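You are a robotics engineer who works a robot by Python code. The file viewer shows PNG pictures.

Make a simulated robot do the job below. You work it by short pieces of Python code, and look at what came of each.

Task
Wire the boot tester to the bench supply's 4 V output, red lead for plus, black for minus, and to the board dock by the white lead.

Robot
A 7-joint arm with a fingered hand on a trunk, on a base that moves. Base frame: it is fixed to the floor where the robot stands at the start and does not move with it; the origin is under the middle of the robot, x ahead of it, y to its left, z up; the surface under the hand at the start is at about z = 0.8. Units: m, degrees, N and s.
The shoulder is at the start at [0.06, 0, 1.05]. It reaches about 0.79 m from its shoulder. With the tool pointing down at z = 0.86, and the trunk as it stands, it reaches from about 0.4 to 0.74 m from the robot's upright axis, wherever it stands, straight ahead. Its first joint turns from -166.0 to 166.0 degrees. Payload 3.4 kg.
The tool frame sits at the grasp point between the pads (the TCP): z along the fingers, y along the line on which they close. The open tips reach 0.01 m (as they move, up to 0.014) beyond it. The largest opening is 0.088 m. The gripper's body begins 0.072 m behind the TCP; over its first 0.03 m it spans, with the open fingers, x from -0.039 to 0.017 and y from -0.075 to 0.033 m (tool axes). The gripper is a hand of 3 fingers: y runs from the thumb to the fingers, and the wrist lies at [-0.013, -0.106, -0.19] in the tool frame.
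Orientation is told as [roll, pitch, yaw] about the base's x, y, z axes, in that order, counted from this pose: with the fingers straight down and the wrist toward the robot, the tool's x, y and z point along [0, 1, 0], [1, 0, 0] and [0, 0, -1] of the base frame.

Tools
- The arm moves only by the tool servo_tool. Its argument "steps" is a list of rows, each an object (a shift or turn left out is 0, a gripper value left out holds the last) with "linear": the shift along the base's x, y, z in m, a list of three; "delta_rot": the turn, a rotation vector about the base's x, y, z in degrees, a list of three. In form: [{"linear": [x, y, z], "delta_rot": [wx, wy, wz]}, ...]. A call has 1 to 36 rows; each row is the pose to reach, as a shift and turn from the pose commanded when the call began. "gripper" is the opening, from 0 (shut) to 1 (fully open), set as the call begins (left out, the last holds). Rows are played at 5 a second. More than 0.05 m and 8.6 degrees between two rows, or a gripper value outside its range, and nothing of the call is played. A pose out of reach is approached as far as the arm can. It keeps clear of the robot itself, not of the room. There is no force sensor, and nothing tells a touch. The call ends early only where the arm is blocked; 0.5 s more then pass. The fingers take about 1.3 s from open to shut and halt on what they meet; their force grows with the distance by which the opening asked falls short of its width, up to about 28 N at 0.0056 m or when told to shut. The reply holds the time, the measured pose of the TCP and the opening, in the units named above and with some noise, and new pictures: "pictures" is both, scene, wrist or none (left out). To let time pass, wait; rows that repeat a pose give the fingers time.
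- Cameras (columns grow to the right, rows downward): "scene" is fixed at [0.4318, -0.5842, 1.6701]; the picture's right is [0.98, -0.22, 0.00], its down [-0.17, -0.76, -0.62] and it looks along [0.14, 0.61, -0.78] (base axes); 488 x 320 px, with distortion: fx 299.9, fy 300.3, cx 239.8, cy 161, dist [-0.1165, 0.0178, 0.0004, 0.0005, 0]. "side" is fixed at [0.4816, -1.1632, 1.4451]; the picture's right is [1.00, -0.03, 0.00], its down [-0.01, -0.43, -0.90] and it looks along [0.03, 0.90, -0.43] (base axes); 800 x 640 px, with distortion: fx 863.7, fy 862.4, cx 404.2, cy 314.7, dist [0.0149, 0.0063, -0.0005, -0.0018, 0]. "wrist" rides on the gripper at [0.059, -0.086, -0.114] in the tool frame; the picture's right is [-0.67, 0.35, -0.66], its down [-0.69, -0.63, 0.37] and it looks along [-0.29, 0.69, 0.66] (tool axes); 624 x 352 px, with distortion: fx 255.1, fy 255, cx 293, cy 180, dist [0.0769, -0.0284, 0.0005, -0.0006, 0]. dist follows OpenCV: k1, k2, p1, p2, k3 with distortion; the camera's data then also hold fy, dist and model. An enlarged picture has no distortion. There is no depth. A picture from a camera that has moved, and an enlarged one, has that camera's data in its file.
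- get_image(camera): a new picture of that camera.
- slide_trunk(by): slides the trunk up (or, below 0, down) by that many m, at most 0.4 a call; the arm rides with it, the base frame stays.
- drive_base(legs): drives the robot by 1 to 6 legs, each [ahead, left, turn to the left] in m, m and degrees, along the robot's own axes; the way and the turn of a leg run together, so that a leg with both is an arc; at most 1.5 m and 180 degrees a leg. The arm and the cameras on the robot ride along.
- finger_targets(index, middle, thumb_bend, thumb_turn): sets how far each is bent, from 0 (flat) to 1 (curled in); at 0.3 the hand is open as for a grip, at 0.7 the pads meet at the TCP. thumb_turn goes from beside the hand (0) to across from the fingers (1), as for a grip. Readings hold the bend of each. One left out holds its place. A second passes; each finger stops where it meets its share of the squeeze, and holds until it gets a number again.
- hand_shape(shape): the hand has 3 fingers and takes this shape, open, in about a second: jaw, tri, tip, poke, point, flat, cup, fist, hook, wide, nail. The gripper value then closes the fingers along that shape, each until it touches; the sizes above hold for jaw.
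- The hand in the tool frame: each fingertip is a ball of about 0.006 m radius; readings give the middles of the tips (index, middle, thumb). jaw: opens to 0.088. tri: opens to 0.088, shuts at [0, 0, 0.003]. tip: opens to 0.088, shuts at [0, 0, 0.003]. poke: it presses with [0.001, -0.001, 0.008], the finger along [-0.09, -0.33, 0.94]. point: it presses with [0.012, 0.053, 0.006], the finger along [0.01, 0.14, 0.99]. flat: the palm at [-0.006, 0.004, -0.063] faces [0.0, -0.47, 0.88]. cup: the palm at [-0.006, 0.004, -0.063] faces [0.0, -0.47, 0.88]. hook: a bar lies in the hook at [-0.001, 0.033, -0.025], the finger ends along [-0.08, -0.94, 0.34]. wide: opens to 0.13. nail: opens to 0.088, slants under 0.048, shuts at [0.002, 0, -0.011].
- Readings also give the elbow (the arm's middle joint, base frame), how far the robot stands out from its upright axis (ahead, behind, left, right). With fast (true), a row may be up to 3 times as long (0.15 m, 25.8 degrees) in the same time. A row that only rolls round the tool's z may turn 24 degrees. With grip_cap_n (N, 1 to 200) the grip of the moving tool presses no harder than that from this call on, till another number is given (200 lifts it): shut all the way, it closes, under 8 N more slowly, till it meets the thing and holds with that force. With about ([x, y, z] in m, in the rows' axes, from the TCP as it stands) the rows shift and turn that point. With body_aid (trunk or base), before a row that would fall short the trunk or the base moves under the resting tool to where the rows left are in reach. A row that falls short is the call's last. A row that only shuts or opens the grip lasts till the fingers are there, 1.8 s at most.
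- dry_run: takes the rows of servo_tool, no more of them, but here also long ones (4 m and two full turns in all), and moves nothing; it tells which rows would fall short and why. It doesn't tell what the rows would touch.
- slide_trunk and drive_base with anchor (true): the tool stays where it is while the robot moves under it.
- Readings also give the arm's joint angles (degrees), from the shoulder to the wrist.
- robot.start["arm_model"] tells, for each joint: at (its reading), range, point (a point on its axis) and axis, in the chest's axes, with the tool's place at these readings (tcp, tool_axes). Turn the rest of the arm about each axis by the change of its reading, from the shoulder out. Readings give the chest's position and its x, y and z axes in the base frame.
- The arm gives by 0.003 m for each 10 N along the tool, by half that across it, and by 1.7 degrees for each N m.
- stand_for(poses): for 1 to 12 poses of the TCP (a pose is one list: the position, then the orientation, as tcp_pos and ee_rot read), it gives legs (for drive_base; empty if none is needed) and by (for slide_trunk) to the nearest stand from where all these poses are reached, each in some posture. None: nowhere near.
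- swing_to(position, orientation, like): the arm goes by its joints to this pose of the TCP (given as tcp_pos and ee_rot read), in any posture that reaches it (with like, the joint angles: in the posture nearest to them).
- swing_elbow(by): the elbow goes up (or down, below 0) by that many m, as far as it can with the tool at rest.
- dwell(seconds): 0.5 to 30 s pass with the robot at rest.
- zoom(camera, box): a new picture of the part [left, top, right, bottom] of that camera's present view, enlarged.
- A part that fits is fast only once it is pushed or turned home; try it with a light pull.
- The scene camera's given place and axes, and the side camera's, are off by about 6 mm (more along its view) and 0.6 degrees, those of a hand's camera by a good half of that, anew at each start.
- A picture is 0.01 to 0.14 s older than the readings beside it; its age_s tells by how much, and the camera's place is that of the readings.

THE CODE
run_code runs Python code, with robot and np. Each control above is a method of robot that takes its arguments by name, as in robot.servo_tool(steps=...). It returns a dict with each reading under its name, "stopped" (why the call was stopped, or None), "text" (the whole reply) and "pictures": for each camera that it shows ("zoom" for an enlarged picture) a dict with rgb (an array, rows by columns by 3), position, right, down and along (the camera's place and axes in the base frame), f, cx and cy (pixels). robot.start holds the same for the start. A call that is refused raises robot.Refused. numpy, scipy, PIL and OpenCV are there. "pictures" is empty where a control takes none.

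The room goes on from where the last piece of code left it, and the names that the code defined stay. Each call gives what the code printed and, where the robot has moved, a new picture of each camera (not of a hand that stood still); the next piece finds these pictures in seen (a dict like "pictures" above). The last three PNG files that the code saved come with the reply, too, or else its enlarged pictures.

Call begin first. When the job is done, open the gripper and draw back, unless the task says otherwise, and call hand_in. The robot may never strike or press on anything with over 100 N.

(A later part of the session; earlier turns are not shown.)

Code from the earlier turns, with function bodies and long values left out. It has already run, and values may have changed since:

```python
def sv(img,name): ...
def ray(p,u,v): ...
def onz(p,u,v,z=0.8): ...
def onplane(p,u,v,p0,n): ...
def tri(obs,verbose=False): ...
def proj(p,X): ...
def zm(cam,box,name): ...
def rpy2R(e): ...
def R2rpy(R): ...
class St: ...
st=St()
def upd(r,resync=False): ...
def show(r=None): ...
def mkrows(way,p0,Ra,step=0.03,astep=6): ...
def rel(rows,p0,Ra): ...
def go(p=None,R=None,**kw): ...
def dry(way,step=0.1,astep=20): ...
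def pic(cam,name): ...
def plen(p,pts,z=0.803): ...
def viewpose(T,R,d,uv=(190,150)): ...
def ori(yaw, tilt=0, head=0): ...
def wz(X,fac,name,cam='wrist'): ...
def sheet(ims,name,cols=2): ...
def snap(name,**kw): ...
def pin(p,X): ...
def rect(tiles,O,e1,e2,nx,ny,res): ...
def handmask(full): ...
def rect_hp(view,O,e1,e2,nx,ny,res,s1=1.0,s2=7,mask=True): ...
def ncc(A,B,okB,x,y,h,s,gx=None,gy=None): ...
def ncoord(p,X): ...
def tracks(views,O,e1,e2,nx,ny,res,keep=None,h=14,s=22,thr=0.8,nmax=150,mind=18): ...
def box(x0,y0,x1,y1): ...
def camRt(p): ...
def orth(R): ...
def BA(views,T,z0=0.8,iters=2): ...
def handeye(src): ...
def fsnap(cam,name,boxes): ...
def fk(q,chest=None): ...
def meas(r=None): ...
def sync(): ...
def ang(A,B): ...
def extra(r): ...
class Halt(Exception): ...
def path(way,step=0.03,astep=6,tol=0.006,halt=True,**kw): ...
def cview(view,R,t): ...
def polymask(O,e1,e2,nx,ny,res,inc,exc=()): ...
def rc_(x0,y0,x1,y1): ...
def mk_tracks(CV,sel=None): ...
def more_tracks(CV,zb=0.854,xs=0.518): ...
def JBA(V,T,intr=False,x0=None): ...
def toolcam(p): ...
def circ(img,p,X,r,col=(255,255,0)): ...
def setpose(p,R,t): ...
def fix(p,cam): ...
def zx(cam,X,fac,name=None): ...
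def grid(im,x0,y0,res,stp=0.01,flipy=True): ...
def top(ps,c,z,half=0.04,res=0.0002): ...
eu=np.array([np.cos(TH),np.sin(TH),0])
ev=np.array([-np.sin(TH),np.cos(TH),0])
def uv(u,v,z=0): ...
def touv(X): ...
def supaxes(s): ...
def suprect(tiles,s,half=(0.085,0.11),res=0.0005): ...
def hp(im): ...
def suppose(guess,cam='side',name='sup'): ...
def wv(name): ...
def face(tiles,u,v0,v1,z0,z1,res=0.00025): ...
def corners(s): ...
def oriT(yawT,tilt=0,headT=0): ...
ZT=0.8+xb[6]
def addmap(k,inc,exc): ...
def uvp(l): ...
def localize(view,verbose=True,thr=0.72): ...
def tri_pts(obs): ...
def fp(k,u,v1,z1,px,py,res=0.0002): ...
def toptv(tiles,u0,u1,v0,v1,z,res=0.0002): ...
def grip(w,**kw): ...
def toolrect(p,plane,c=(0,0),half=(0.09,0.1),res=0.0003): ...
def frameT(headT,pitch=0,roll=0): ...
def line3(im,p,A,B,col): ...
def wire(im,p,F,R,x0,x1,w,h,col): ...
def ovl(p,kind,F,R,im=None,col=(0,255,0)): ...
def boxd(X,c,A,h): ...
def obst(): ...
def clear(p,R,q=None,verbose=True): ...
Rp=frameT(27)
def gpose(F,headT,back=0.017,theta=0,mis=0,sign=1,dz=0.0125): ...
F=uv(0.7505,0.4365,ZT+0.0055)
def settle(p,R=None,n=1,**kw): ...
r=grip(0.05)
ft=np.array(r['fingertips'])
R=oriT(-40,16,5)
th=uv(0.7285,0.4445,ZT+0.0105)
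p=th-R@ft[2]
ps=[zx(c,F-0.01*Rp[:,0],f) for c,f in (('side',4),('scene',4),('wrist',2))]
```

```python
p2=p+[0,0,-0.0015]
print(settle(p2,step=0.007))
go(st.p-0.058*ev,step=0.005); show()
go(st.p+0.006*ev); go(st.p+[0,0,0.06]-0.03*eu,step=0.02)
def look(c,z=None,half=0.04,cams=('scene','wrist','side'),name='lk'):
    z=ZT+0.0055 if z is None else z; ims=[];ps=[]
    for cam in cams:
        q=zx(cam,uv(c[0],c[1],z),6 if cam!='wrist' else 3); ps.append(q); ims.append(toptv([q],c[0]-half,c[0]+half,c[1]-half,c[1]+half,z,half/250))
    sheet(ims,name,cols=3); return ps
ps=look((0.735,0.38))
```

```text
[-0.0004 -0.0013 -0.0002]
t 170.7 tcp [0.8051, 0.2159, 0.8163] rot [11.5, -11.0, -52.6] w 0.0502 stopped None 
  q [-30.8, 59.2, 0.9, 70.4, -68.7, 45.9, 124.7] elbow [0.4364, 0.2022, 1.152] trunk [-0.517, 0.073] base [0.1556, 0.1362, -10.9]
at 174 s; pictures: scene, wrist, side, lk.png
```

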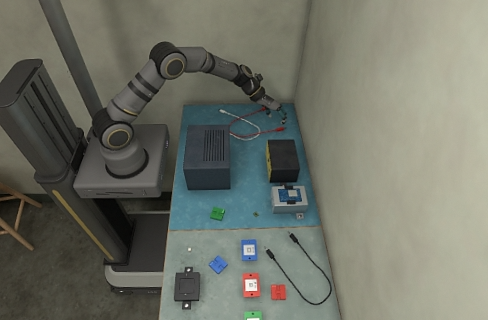

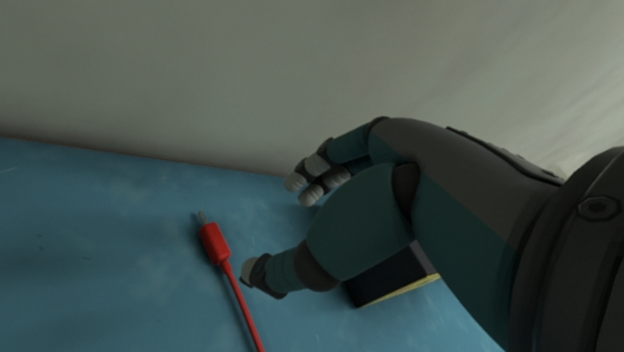

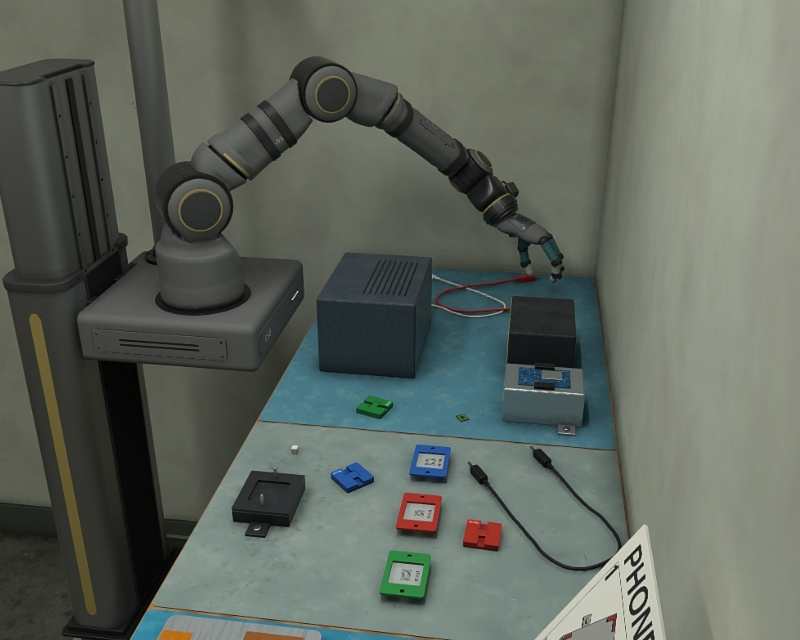

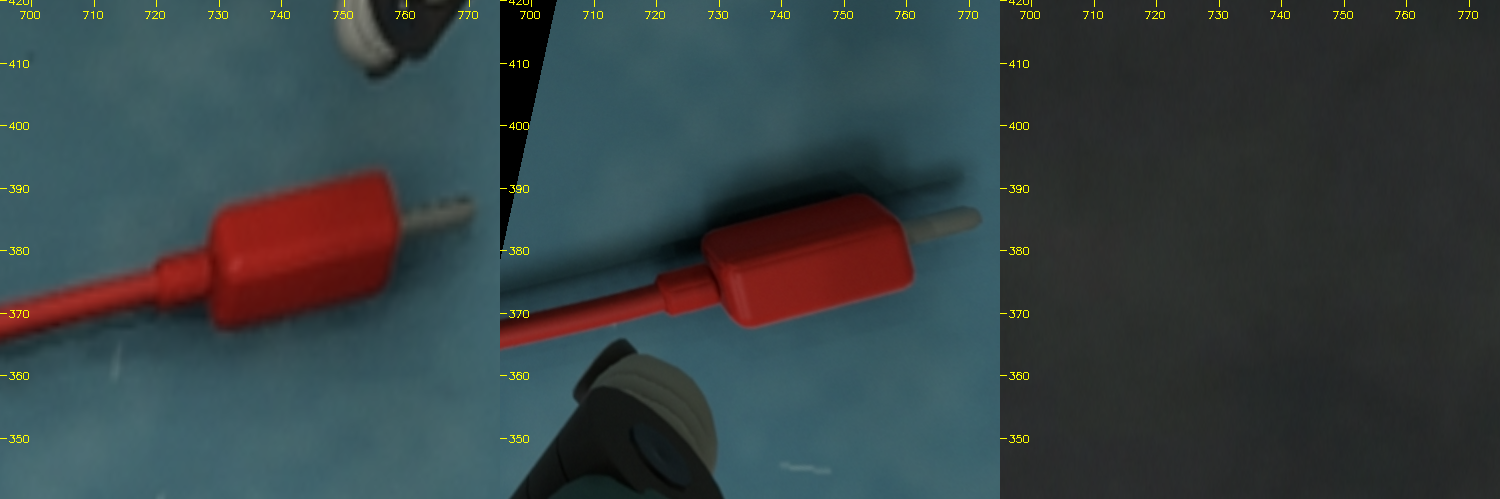

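```python
F=uv(0.758,0.383,ZT+0.006)
for th,mis in((5,6),(6,12),(6,16)):
    p,R=gpose(F,14,theta=th,mis=mis); print(th,mis); clear(p,R); dry([(p+[0,0,0.04],R),(p,R)])
```

```text
5 6
clear {'wallL': (0.042, 'h10'), 'wallB': (0.051, 'h11')}
would fall short: row 2, 3 (row 2: the arm is stretched; short by 0.003 m and 2.0 degrees; no clear posture reaches the last pose from here; it does with the base 0.1 m ahead and 0.0 to the left; it does with the tool turned by [24.0, -18.0, 2.0] degrees about the base axes; with body_aid the robot looks for a place from which the rows are in reach)
fingertips at the last pose, as now bent (base frame): [[0.808, 0.199, 0.808], [0.795, 0.197, 0.807], [0.794, 0.261, 0.808]]
6 12
clear {'wallL': (0.05, 'h10'), 'wallB': (0.061, 'h0')}
every row is in reach
fingertips at the last pose, as now bent (base frame): [[0.812, 0.2, 0.808], [0.798, 0.197, 0.807], [0.791, 0.26, 0.808]]
6 16
clear {'wallL': (0.056, 'h10'), 'wallB': (0.059, 'h0')}
every row is in reach
fingertips at the last pose, as now bent (base frame): [[0.814, 0.201, 0.808], [0.8, 0.197, 0.807], [0.789, 0.259, 0.808]]
at 174 s; pictures: scene, wrist, side
```

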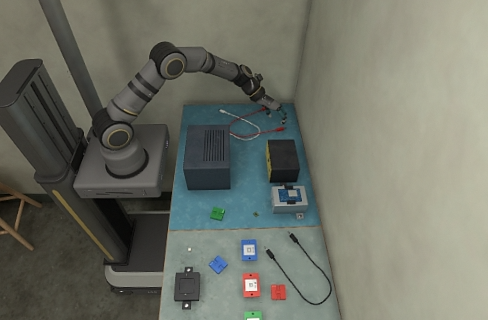

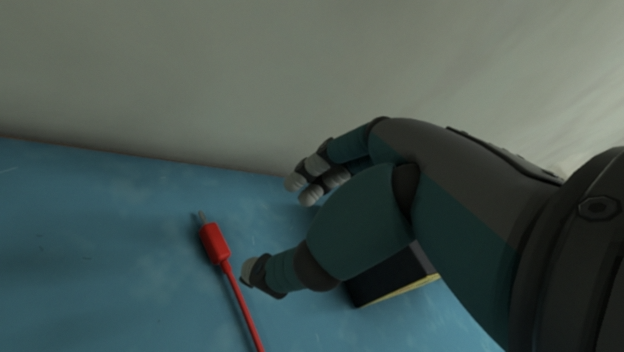

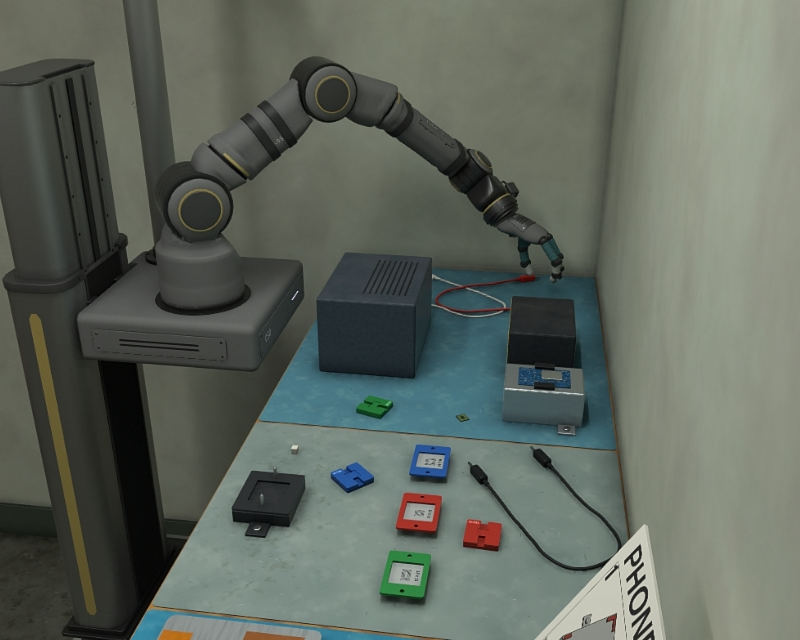

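```python
r=grip(0.032); print(r['fingertips'])
p,R=gpose(F,14,theta=6,mis=14,dz=0.0128)
print(settle(p+[0,0,0.035],R)); show(); clear(st.p,st.R,st.last['joint angles'])
print(settle(p,step=0.007)); show(); clear(st.p,st.R,st.last['joint angles'])
ps=[zx(c,st.p,f) for c,f in (('scene',6),('wrist',4))]
sheet([q['rgb'] for q in ps],'ov')
```

```text
[[0.0049, 0.022, 0.0026], [-0.0088, 0.0212, 0.0027], [0.0003, -0.022, 0.0025]]
[-0.0009 -0.0027  0.0004]
t 177.6 tcp [0.7993, 0.2277, 0.8468] rot [6.0, 0.2, -73.1] w 0.0323 stopped None 
  q [-28.7, 71.2, 8.4, 36.8, -47.1, 75.0, 109.5] elbow [0.4525, 0.2048, 1.0974] trunk [-0.517, 0.073] base [0.1556, 0.1362, -10.9]
clear {'wallL': (0.051, 'h10'), 'wallB': (0.061, 'h0')}
[-0.0008 -0.0009  0.001 ]
t 180.1 tcp [0.7994, 0.2295, 0.8124] rot [6.0, 0.2, -73.1] w 0.0323 stopped None 
  q [-29.2, 76.3, 7.6, 33.8, -47.1, 73.1, 110.7] elbow [0.457, 0.2084, 1.0727] trunk [-0.517, 0.073] base [0.1556, 0.1362, -10.9]
clear {'wallL': (0.052, 'h10'), 'wallB': (0.059, 'h0')}
at 180 s; pictures: scene, wrist, side, ov.png
```

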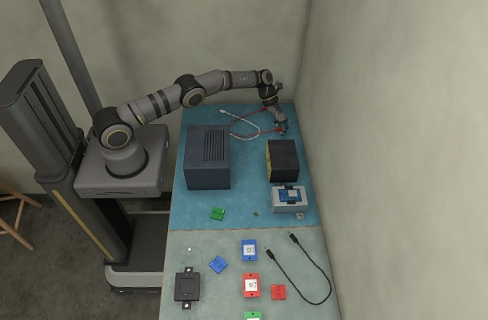

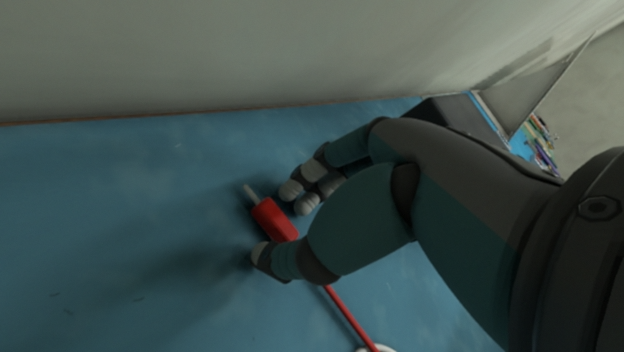

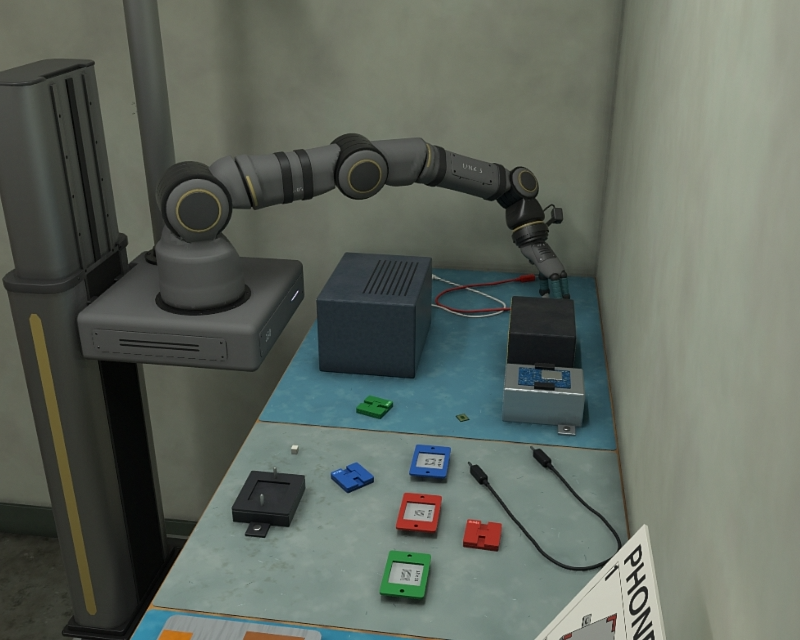

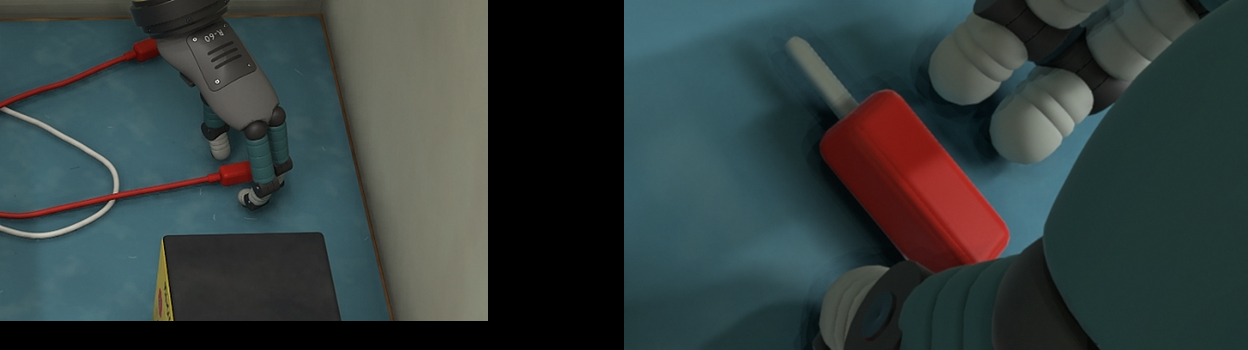

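```python
def wzoom(box): return fix(robot.zoom(camera='wrist',box=list(box))['pictures']['zoom'],'wrist')
BOX=(205,160,330,230)
ref=wzoom(BOX); g0=hp(ref['rgb']); u0,v0=[int(x) for x in proj(ref,F+0.004*frameT(14)[:,0])[0]]
def shift(q):
    g=hp(q['rgb']); r=ncc(g0,g,np.ones(g.shape,bool),u0,v0,45,50); return r
dpx=proj(ref,F+[0,0,0.001])[0]-proj(ref,F)[0]; print(u0,v0,dpx)
for i in range(4):
    go(st.p+[0,0,-0.001]); r=upd(robot.dwell(seconds=0.5)); s=shift(wzoom(BOX)); d=np.array(s[:2])-[u0,v0]
    print(i+1,r['tcp_pos'],r['ee_rot'],r['fingertips'],d,'dz mm',d@dpx/(dpx@dpx))
```

```text
234 181 [ 4.1563 -3.2151]
1 [0.8, 0.2289, 0.8107] [6.0, 0.2, -73.1] [[0.0049, 0.022, 0.0026], [-0.0088, 0.0218, 0.0033], [0.0003, -0.022, 0.0025]] [ 1.153 -0.883] dz mm 0.27637594457777426
2 [0.7998, 0.2291, 0.811] [6.0, 0.0, -73.0] [[0.0049, 0.022, 0.0026], [-0.0088, 0.0218, 0.0033], [0.0003, -0.022, 0.0025]] [ 0.0142 -1.0195] dz mm 0.12085086641501275
3 [0.7998, 0.2288, 0.8107] [6.0, -0.1, -72.9] [[0.0049, 0.022, 0.0026], [-0.0088, 0.0218, 0.0033], [0.0003, -0.022, 0.0025]] [-0.6691 -1.0899] dz mm 0.026193796933460606
4 [0.7998, 0.2293, 0.8106] [6.0, -0.2, -73.2] [[0.0049, 0.022, 0.0026], [-0.0088, 0.0218, 0.0033], [0.0003, -0.022, 0.0025]] [ 2.4622 -3.383 ] dz mm 0.7645435134232195
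at 184 s; pictures: scene, wrist, side, 350_zoom.png, 353_zoom.png, 356_zoom.png
```

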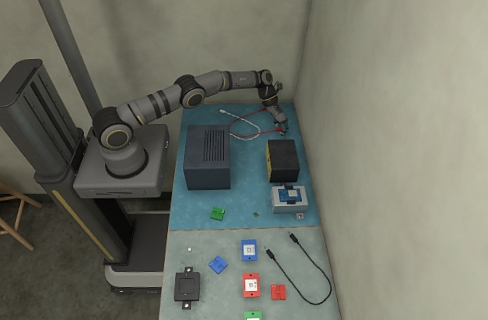

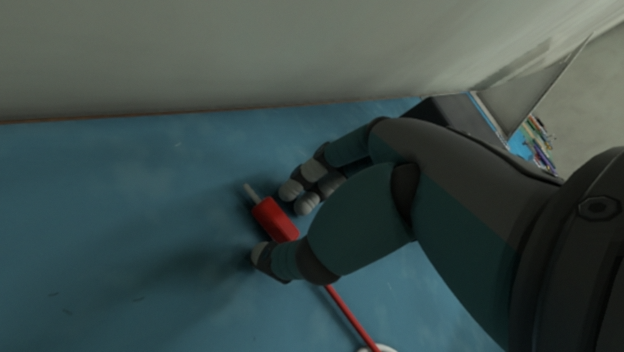

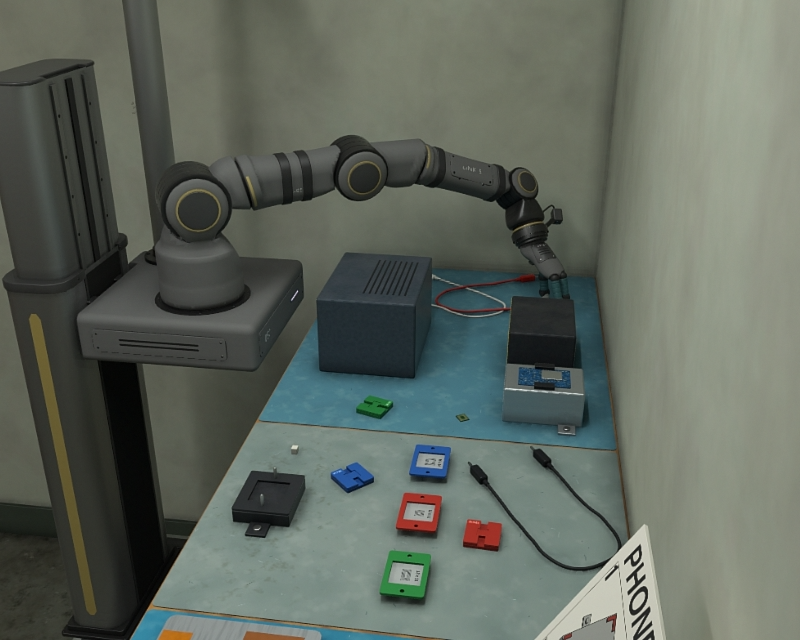

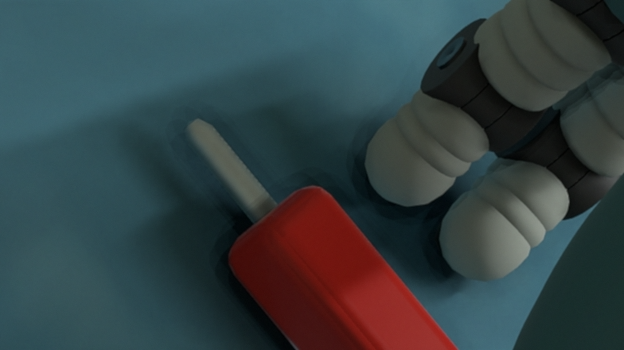

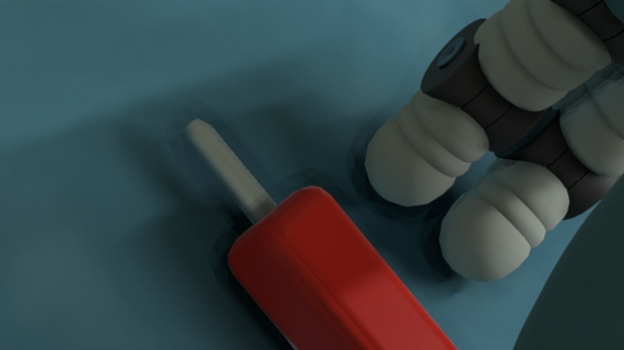

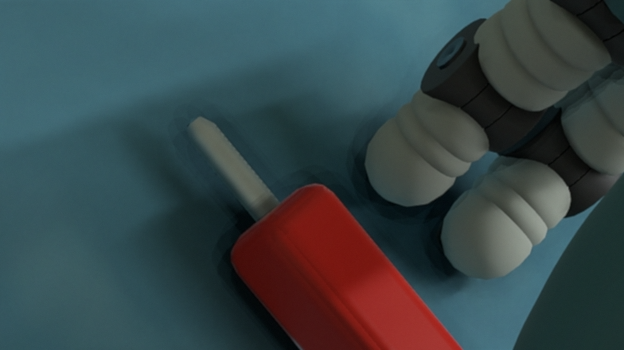

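```python
go(st.p+[0,0,0.003])
r=grip(0.0,grip_cap_n=10); r=upd(robot.dwell(seconds=0.7)); show(); print(r['fingertips'],r['bend'])
q=wzoom((205,160,355,245)); sv(q['rgb'],'a.png')
zx('scene',st.p,6,'b')
```

```text
t 187.1 tcp [0.8004, 0.2307, 0.8116] rot [5.9, 0.1, -73.1] w 0.0064 stopped None 
  q [-29.3, 76.5, 7.5, 33.5, -47.0, 73.1, 110.7] elbow [0.4567, 0.2068, 1.069] trunk [-0.517, 0.073] base [0.1556, 0.1362, -10.9]
[[0.0046, 0.0089, 0.0031], [-0.0099, 0.0072, 0.0024], [0.0004, -0.0122, 0.0013]] [0.67, 0.69, 0.65, 1.0]
at 187 s; pictures: scene, wrist, side, a.png, b.png
```

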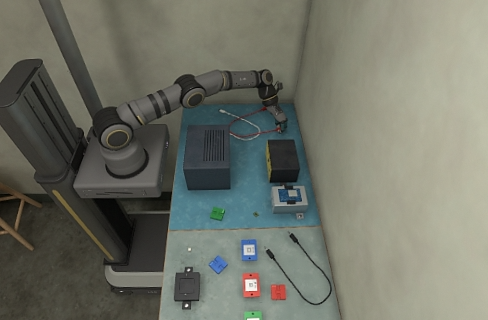

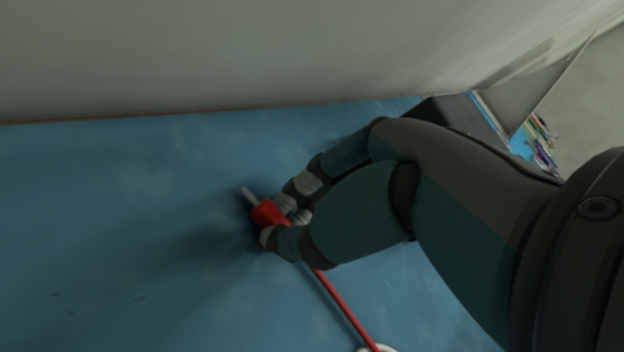

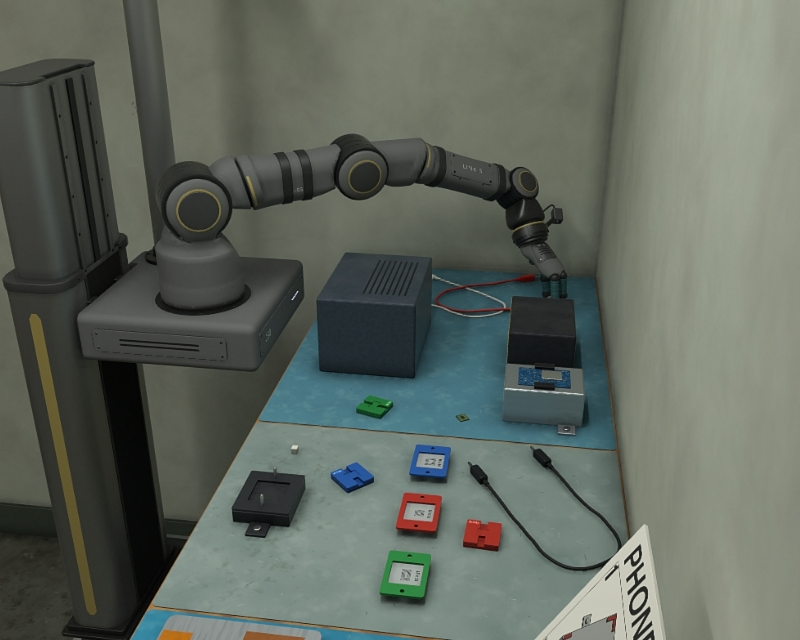

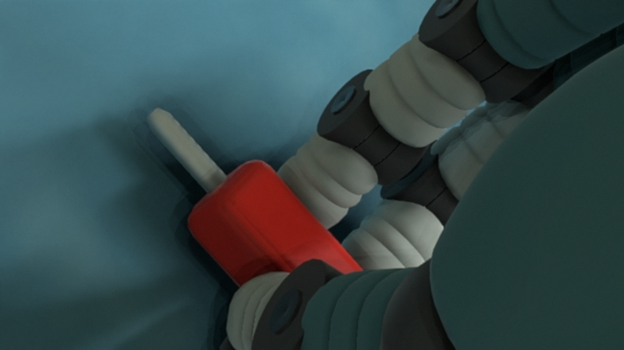

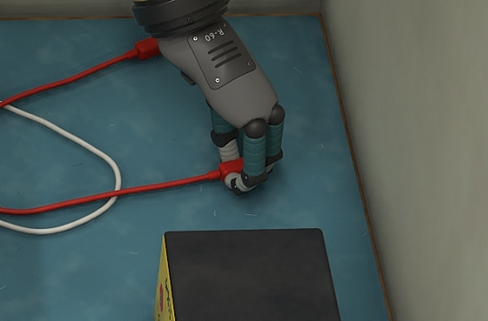

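```python
HB=(205,160,355,245)
def inhand(name=None):
    q=robot.zoom(camera='wrist',box=list(HB))['pictures']['zoom']; q=fix(q,'wrist')
    if name: sv(q['rgb'],name+'.png')
    return q
h0=inhand()
go(st.p+[0,0,0.04]-0.015*eu,step=0.008); show(); print(st.last['fingertips'])
h1=inhand()
r=grip(0.0,grip_cap_n=20); r=upd(robot.dwell(seconds=0.7)); show(); print(r['fingertips'],r['bend'])
h2=inhand(); s=zx('side',st.p,6)
sheet([h0['rgb'],h1['rgb'],h2['rgb'],s['rgb'][150:500,90:714]],'ov')
```

```text
t 188.8 tcp [0.7857, 0.2324, 0.8504] rot [6.0, 0.1, -73.1] w 0.0063 stopped None 
  q [-29.3, 65.4, 7.3, 46.6, -46.5, 72.4, 112.9] elbow [0.4476, 0.2013, 1.1226] trunk [-0.517, 0.073] base [0.1556, 0.1362, -10.9]
[[0.0046, 0.0089, 0.0031], [-0.0098, 0.0066, 0.0029], [0.0004, -0.0122, 0.0013]]
t 190.3 tcp [0.7855, 0.2325, 0.8504] rot [5.9, 0.1, -73.1] w 0.005 stopped None 
  q [-29.3, 65.3, 7.3, 46.6, -46.5, 72.5, 112.9] elbow [0.4476, 0.2013, 1.1226] trunk [-0.517, 0.073] base [0.1556, 0.1362, -10.9]
[[0.0013, 0.0084, 0.0035], [-0.009, 0.0068, 0.0039], [-0.001, -0.011, 0.0013]] [0.68, 0.69, 0.66, 1.0]
at 190 s; pictures: scene, wrist, side, ov.png
```

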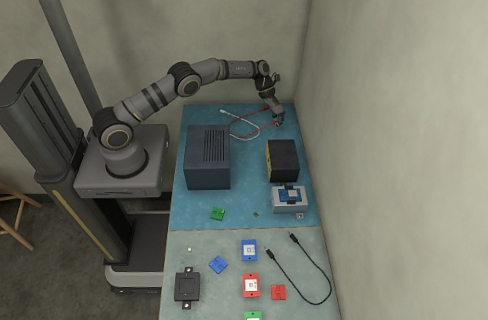

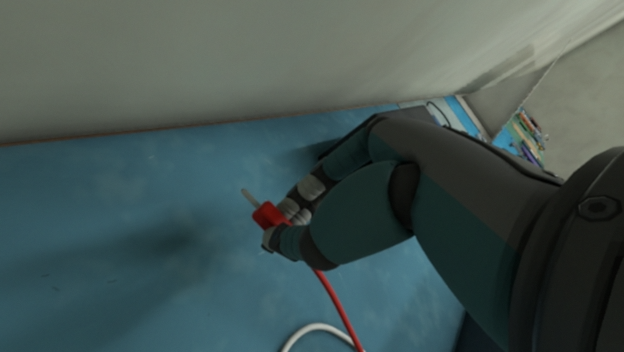

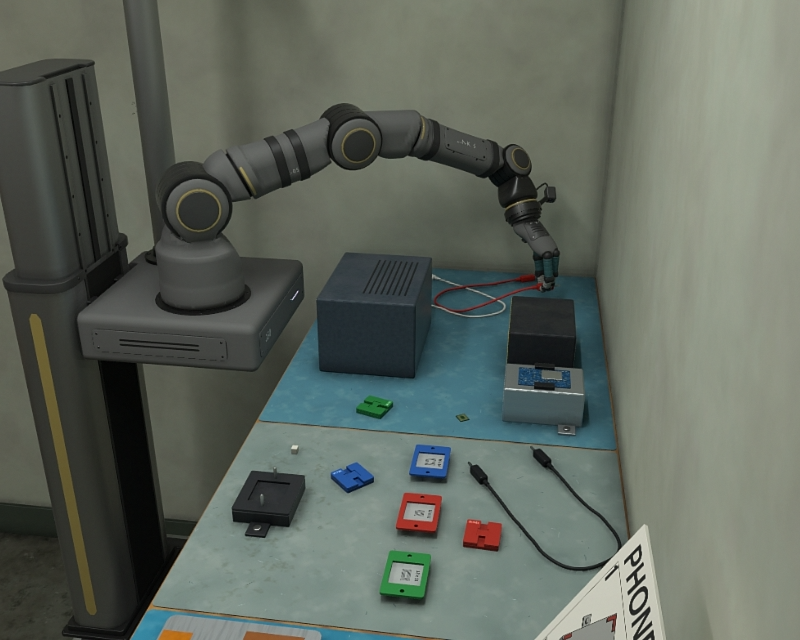

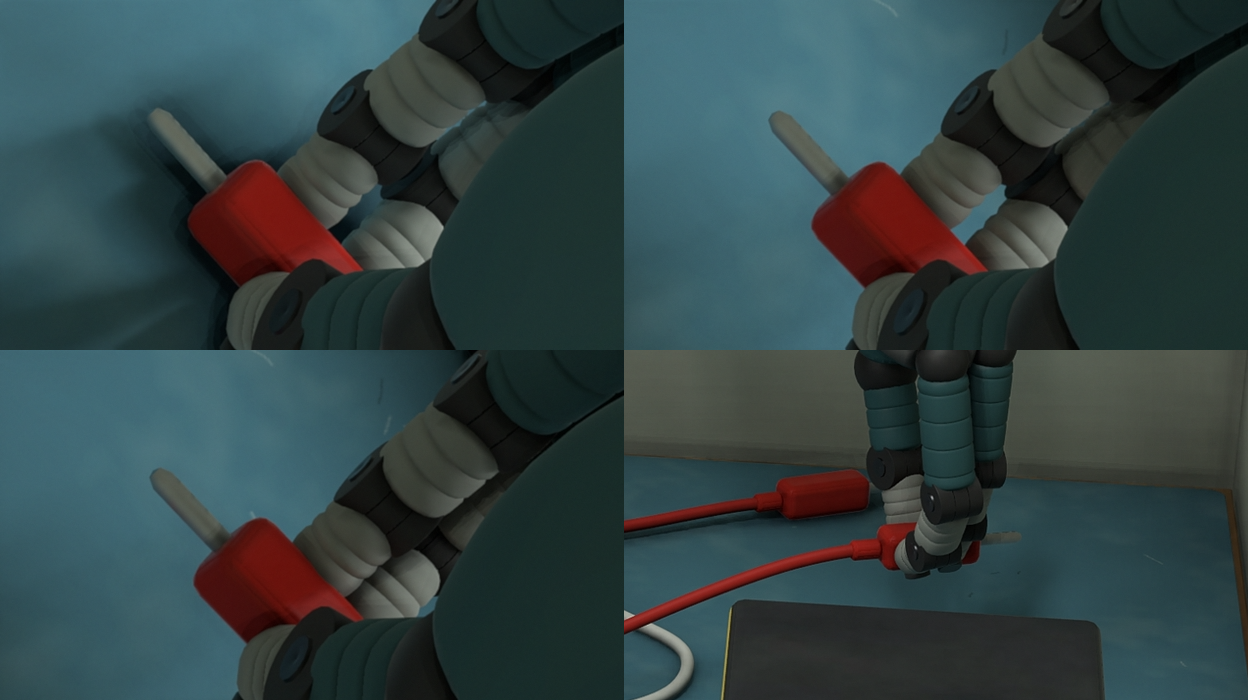

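```python
path([(uv(0.69,0.36,0.93),None),(uv(0.63,0.27,1.02),oriT(-80,6,10))],step=0.02,astep=4); show(); print(st.last['fingertips'])
h=inhand(); zx('scene',uv(0.6,0.35,0.85),2.5,'a'); zx('side',uv(0.6,0.35,0.88),2.5,'b')
```

```text
t 193.6 tcp [0.6697, 0.1422, 1.0176] rot [6.0, 0.1, -90.8] w 0.0045 stopped None 
  q [-21.9, 25.1, 7.3, 82.4, -39.9, 83.2, 119.5] elbow [0.3453, 0.1496, 1.2649] trunk [-0.517, 0.073] base [0.1556, 0.1362, -10.9]
[[0.0066, 0.0078, 0.0027], [-0.0081, 0.0085, 0.0042], [-0.0001, -0.0092, 0.0023]]
at 196 s; pictures: scene, wrist, side, a.png, b.png
```

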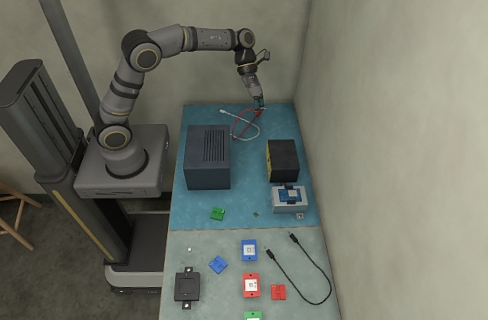

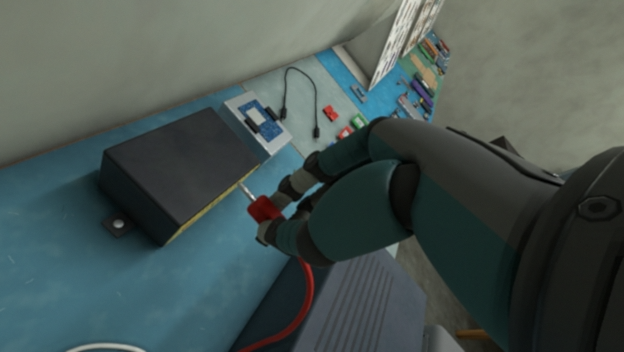

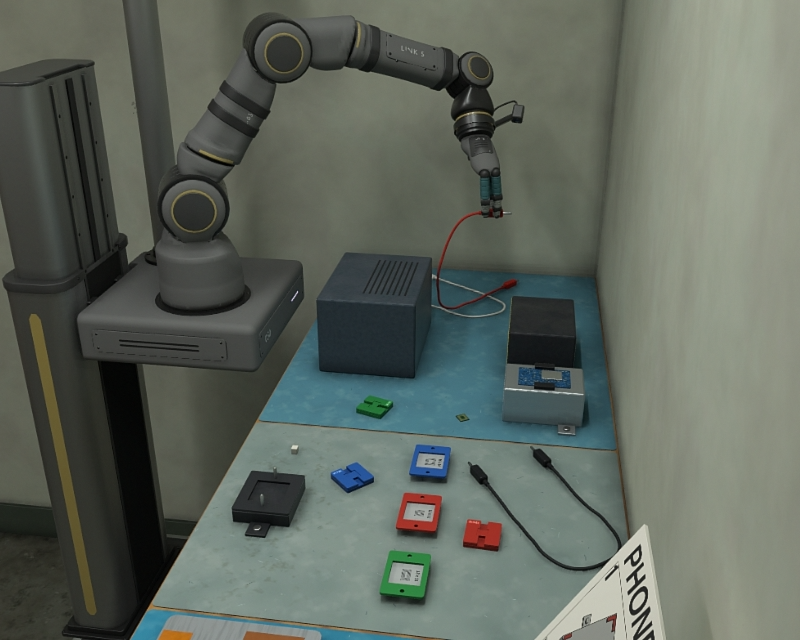

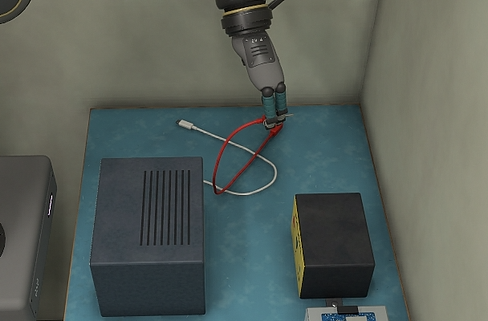

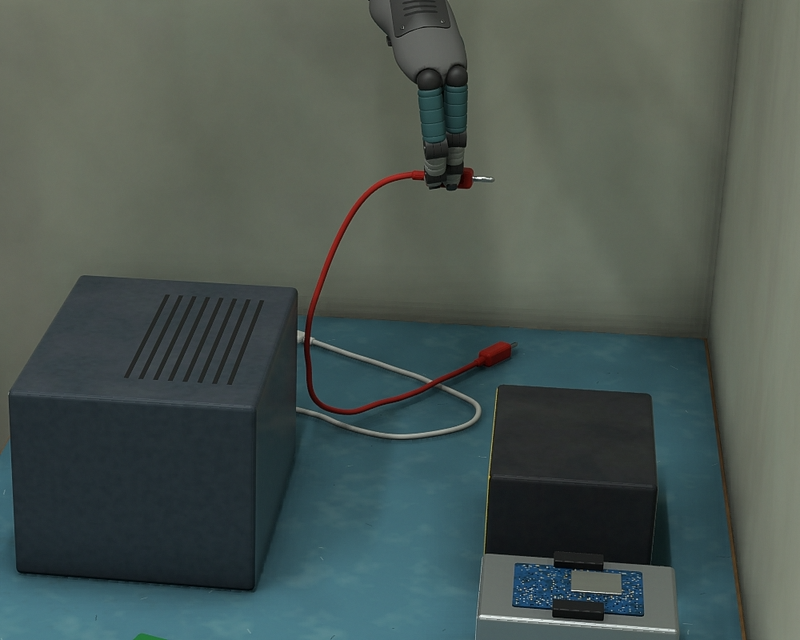

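```python
R=oriT(-90,30,0); dry([(uv(0.64,0.22,1.15),R),(uv(0.63,0.2,1.27),R)])
path([(uv(0.645,0.24,1.13),R),(uv(0.635,0.21,1.27),R)],step=0.015,astep=3); r=upd(robot.dwell(seconds=1.5)); show(); print(r['fingertips'])
zx('side',uv(0.6,0.25,1.02),1.6,'b')
```

```text
every row is in reach
fingertips at the last pose, as now bent (base frame): [[0.659, 0.065, 1.269], [0.647, 0.07, 1.262], [0.659, 0.084, 1.268]]
t 202.5 tcp [0.6599, 0.0844, 1.2687] rot [30.0, 0.1, -101.4] w 0.0038 stopped None 
  q [-22.3, 14.4, 2.7, 55.4, -46.8, 98.0, 113.3] elbow [0.306, 0.141, 1.2883] trunk [-0.517, 0.073] base [0.1556, 0.1362, -10.9]
[[0.0019, 0.0068, 0.0031], [-0.0125, 0.007, 0.0035], [-0.0014, -0.0089, 0.0026]]
at 203 s; pictures: scene, wrist, side, b.png
```

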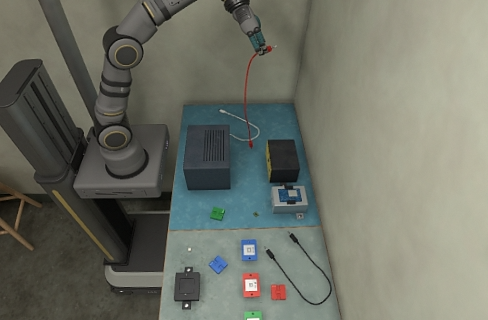

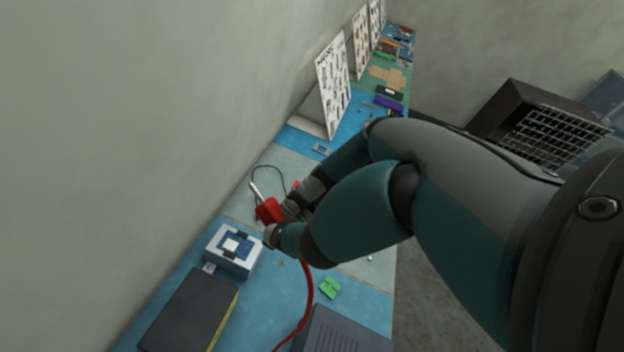

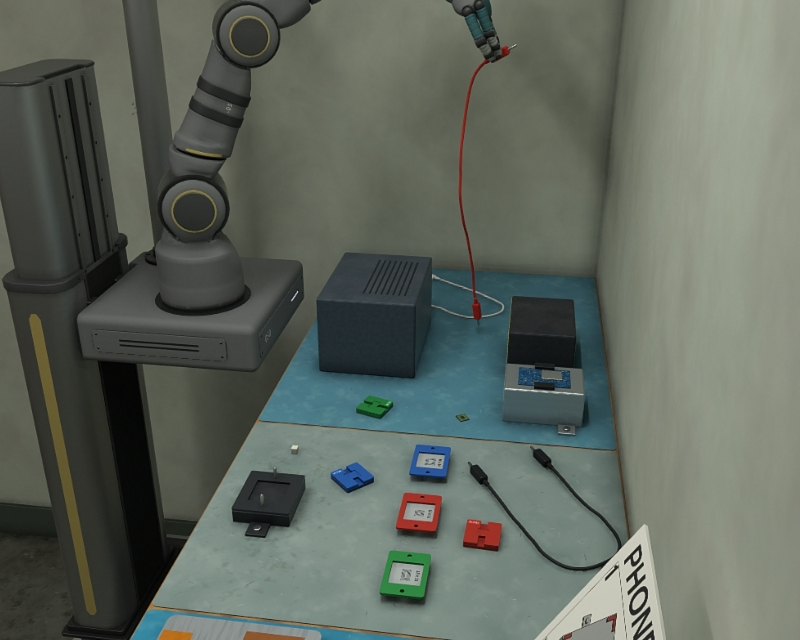

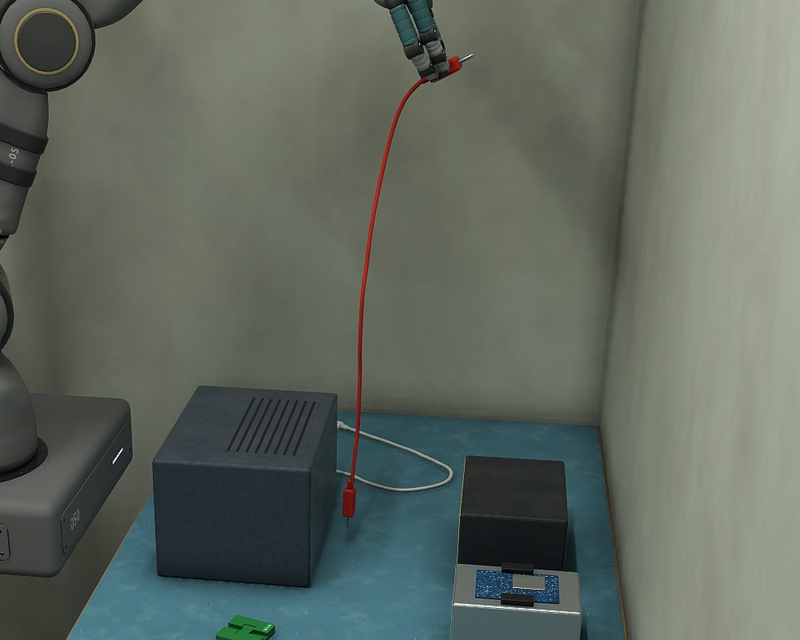

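```python
r=upd(robot.dwell(seconds=3)); print(r['gripper_width'],r['fingertips'])
h3=inhand(); s=zx('side',st.p,6); c=zx('scene',st.p,6)
def tips(p,im=None):
    im=p['rgb'].copy() if im is None else im; t,R=meas()
    for X in st.last['fingertips']: circ(im,p,t+R@np.array(X),0.006)
    return im
sheet([h2['rgb'],tips(h3),tips(s)[100:450,90:714],tips(c)],'ov')
```

```text
0.0038 [[0.006, 0.0056, 0.0032], [-0.0095, 0.0082, 0.003], [-0.0014, -0.0089, 0.0026]]
at 211 s; pictures: scene, wrist, side, ov.png
```

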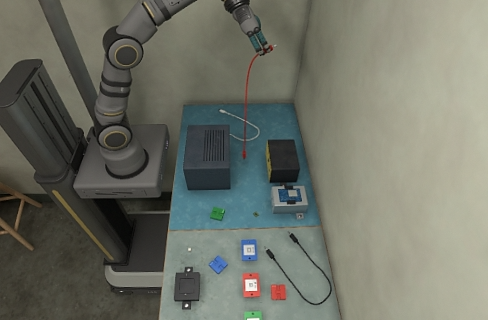

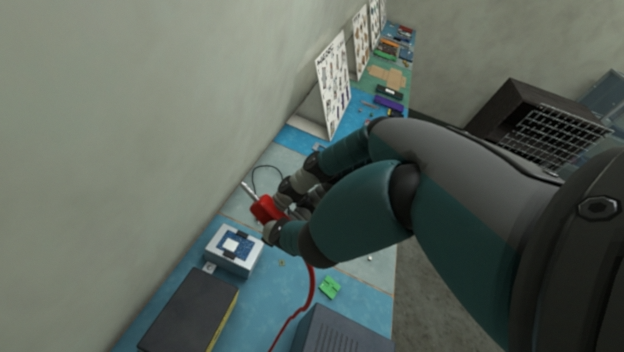

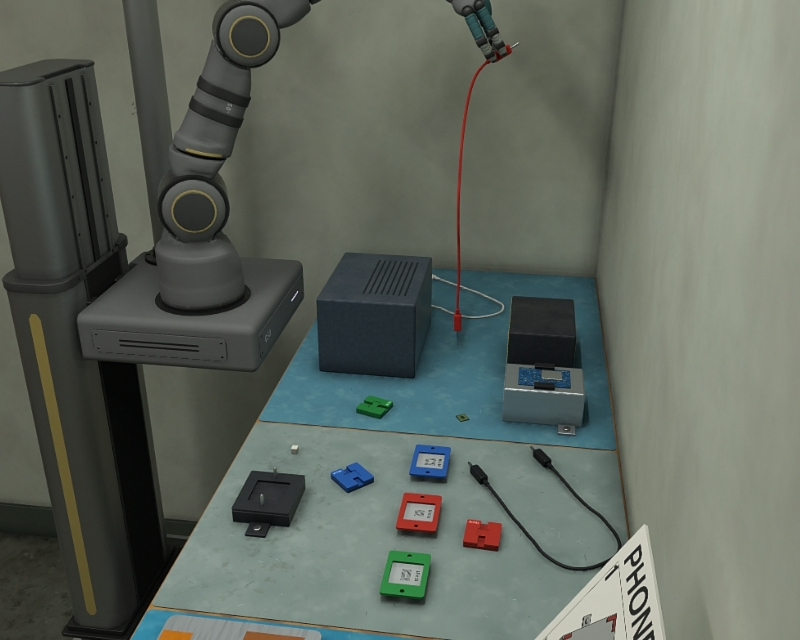

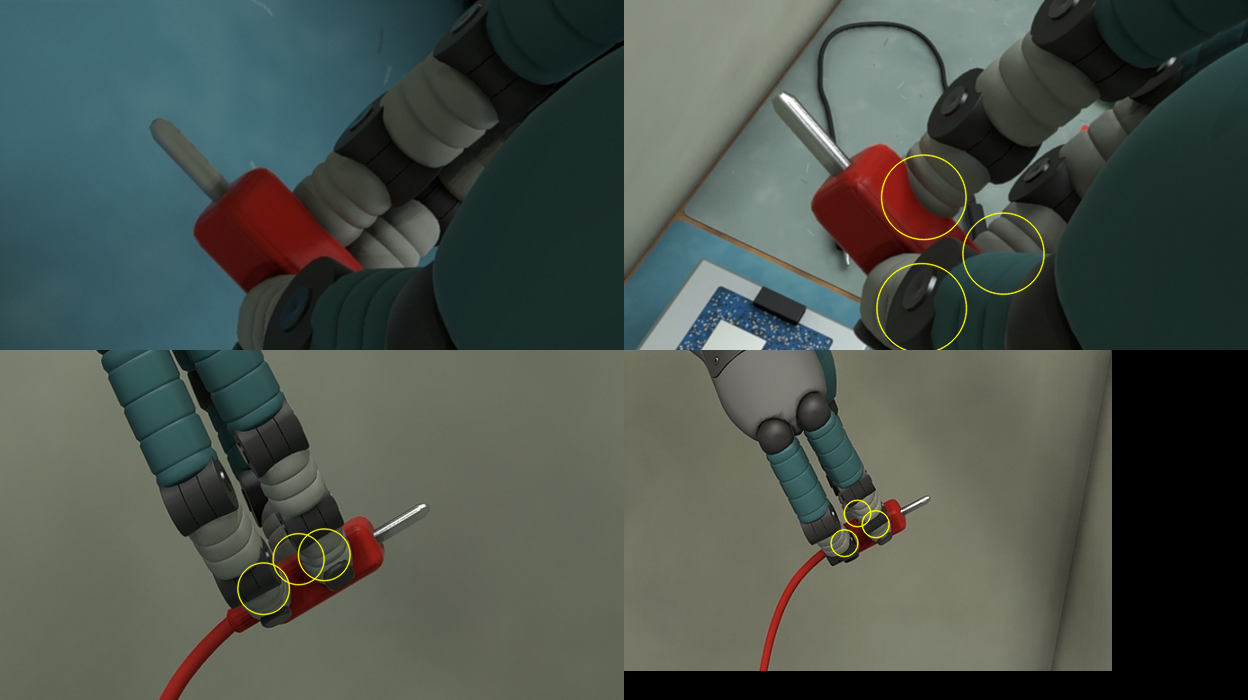

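```python
r=grip(0.0,grip_cap_n=10); ims=[]
for i in range(4):
    r=upd(robot.dwell(seconds=0.5)); print(r['gripper_width'],r['fingertips']); ims.append(inhand()['rgb'])
sheet(ims,'ov')
```

```text
0.005 [[0.0053, 0.0079, 0.0045], [-0.0094, 0.0065, 0.0033], [0.0012, -0.01, 0.0021]]
0.005 [[0.0053, 0.0079, 0.0045], [-0.0094, 0.0065, 0.0033], [0.0012, -0.01, 0.0021]]
0.005 [[0.0058, 0.0077, 0.0028], [-0.0094, 0.0065, 0.0033], [0.0003, -0.0102, 0.0017]]
0.005 [[0.0053, 0.0065, 0.0024], [-0.0094, 0.0065, 0.0033], [-0.0004, -0.0103, 0.0017]]
at 215 s; pictures: scene, wrist, side, ov.png
```

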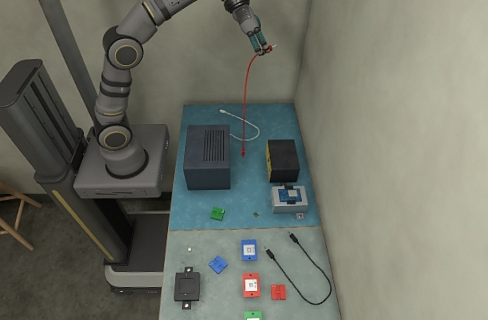

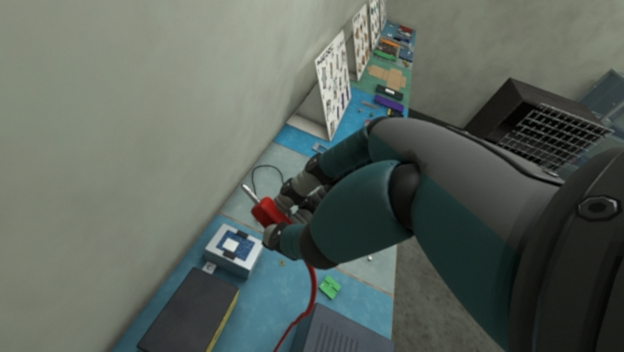

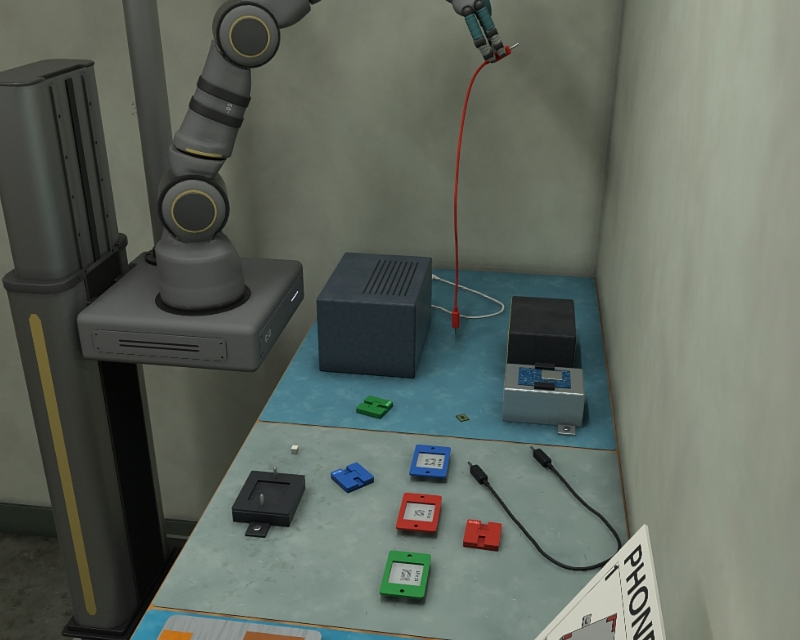

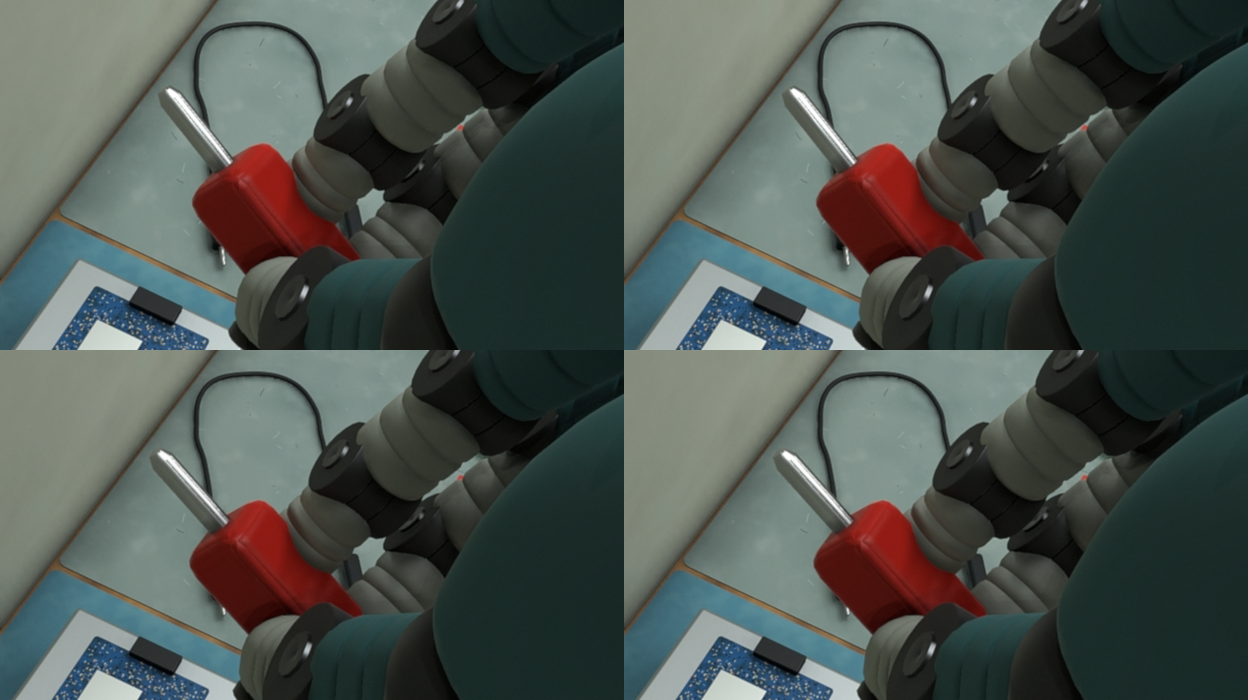

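```python
R=st.R.copy()
d=dry([(uv(0.64,0.05,1.28),R),(uv(0.46,0.05,1.28),R)],step=0.04)
if 'every row' in d['text']:
    path([(uv(0.64,0.05,1.28),R),(uv(0.46,0.05,1.28),R)],step=0.012); r=upd(robot.dwell(seconds=1.0)); show(); print(r['fingertips'])
    inhand('a')
```

```text
every row is in reach
fingertips at the last pose, as now bent (base frame): [[0.465, -0.048, 1.28], [0.451, -0.046, 1.272], [0.462, -0.03, 1.277]]
t 223.0 tcp [0.4576, -0.0404, 1.2784] rot [30.0, 0.2, -101.4] w 0.0054 stopped None 
  q [-4.3, -30.6, -2.9, 97.9, -39.4, 85.1, 95.6] elbow [0.1072, 0.1294, 1.2832] trunk [-0.517, 0.073] base [0.1556, 0.1362, -10.9]
[[0.0051, 0.0068, 0.003], [-0.0088, 0.0069, 0.0035], [-0.0013, -0.0102, 0.0023]]
at 224 s; pictures: scene, wrist, side, a.png
```

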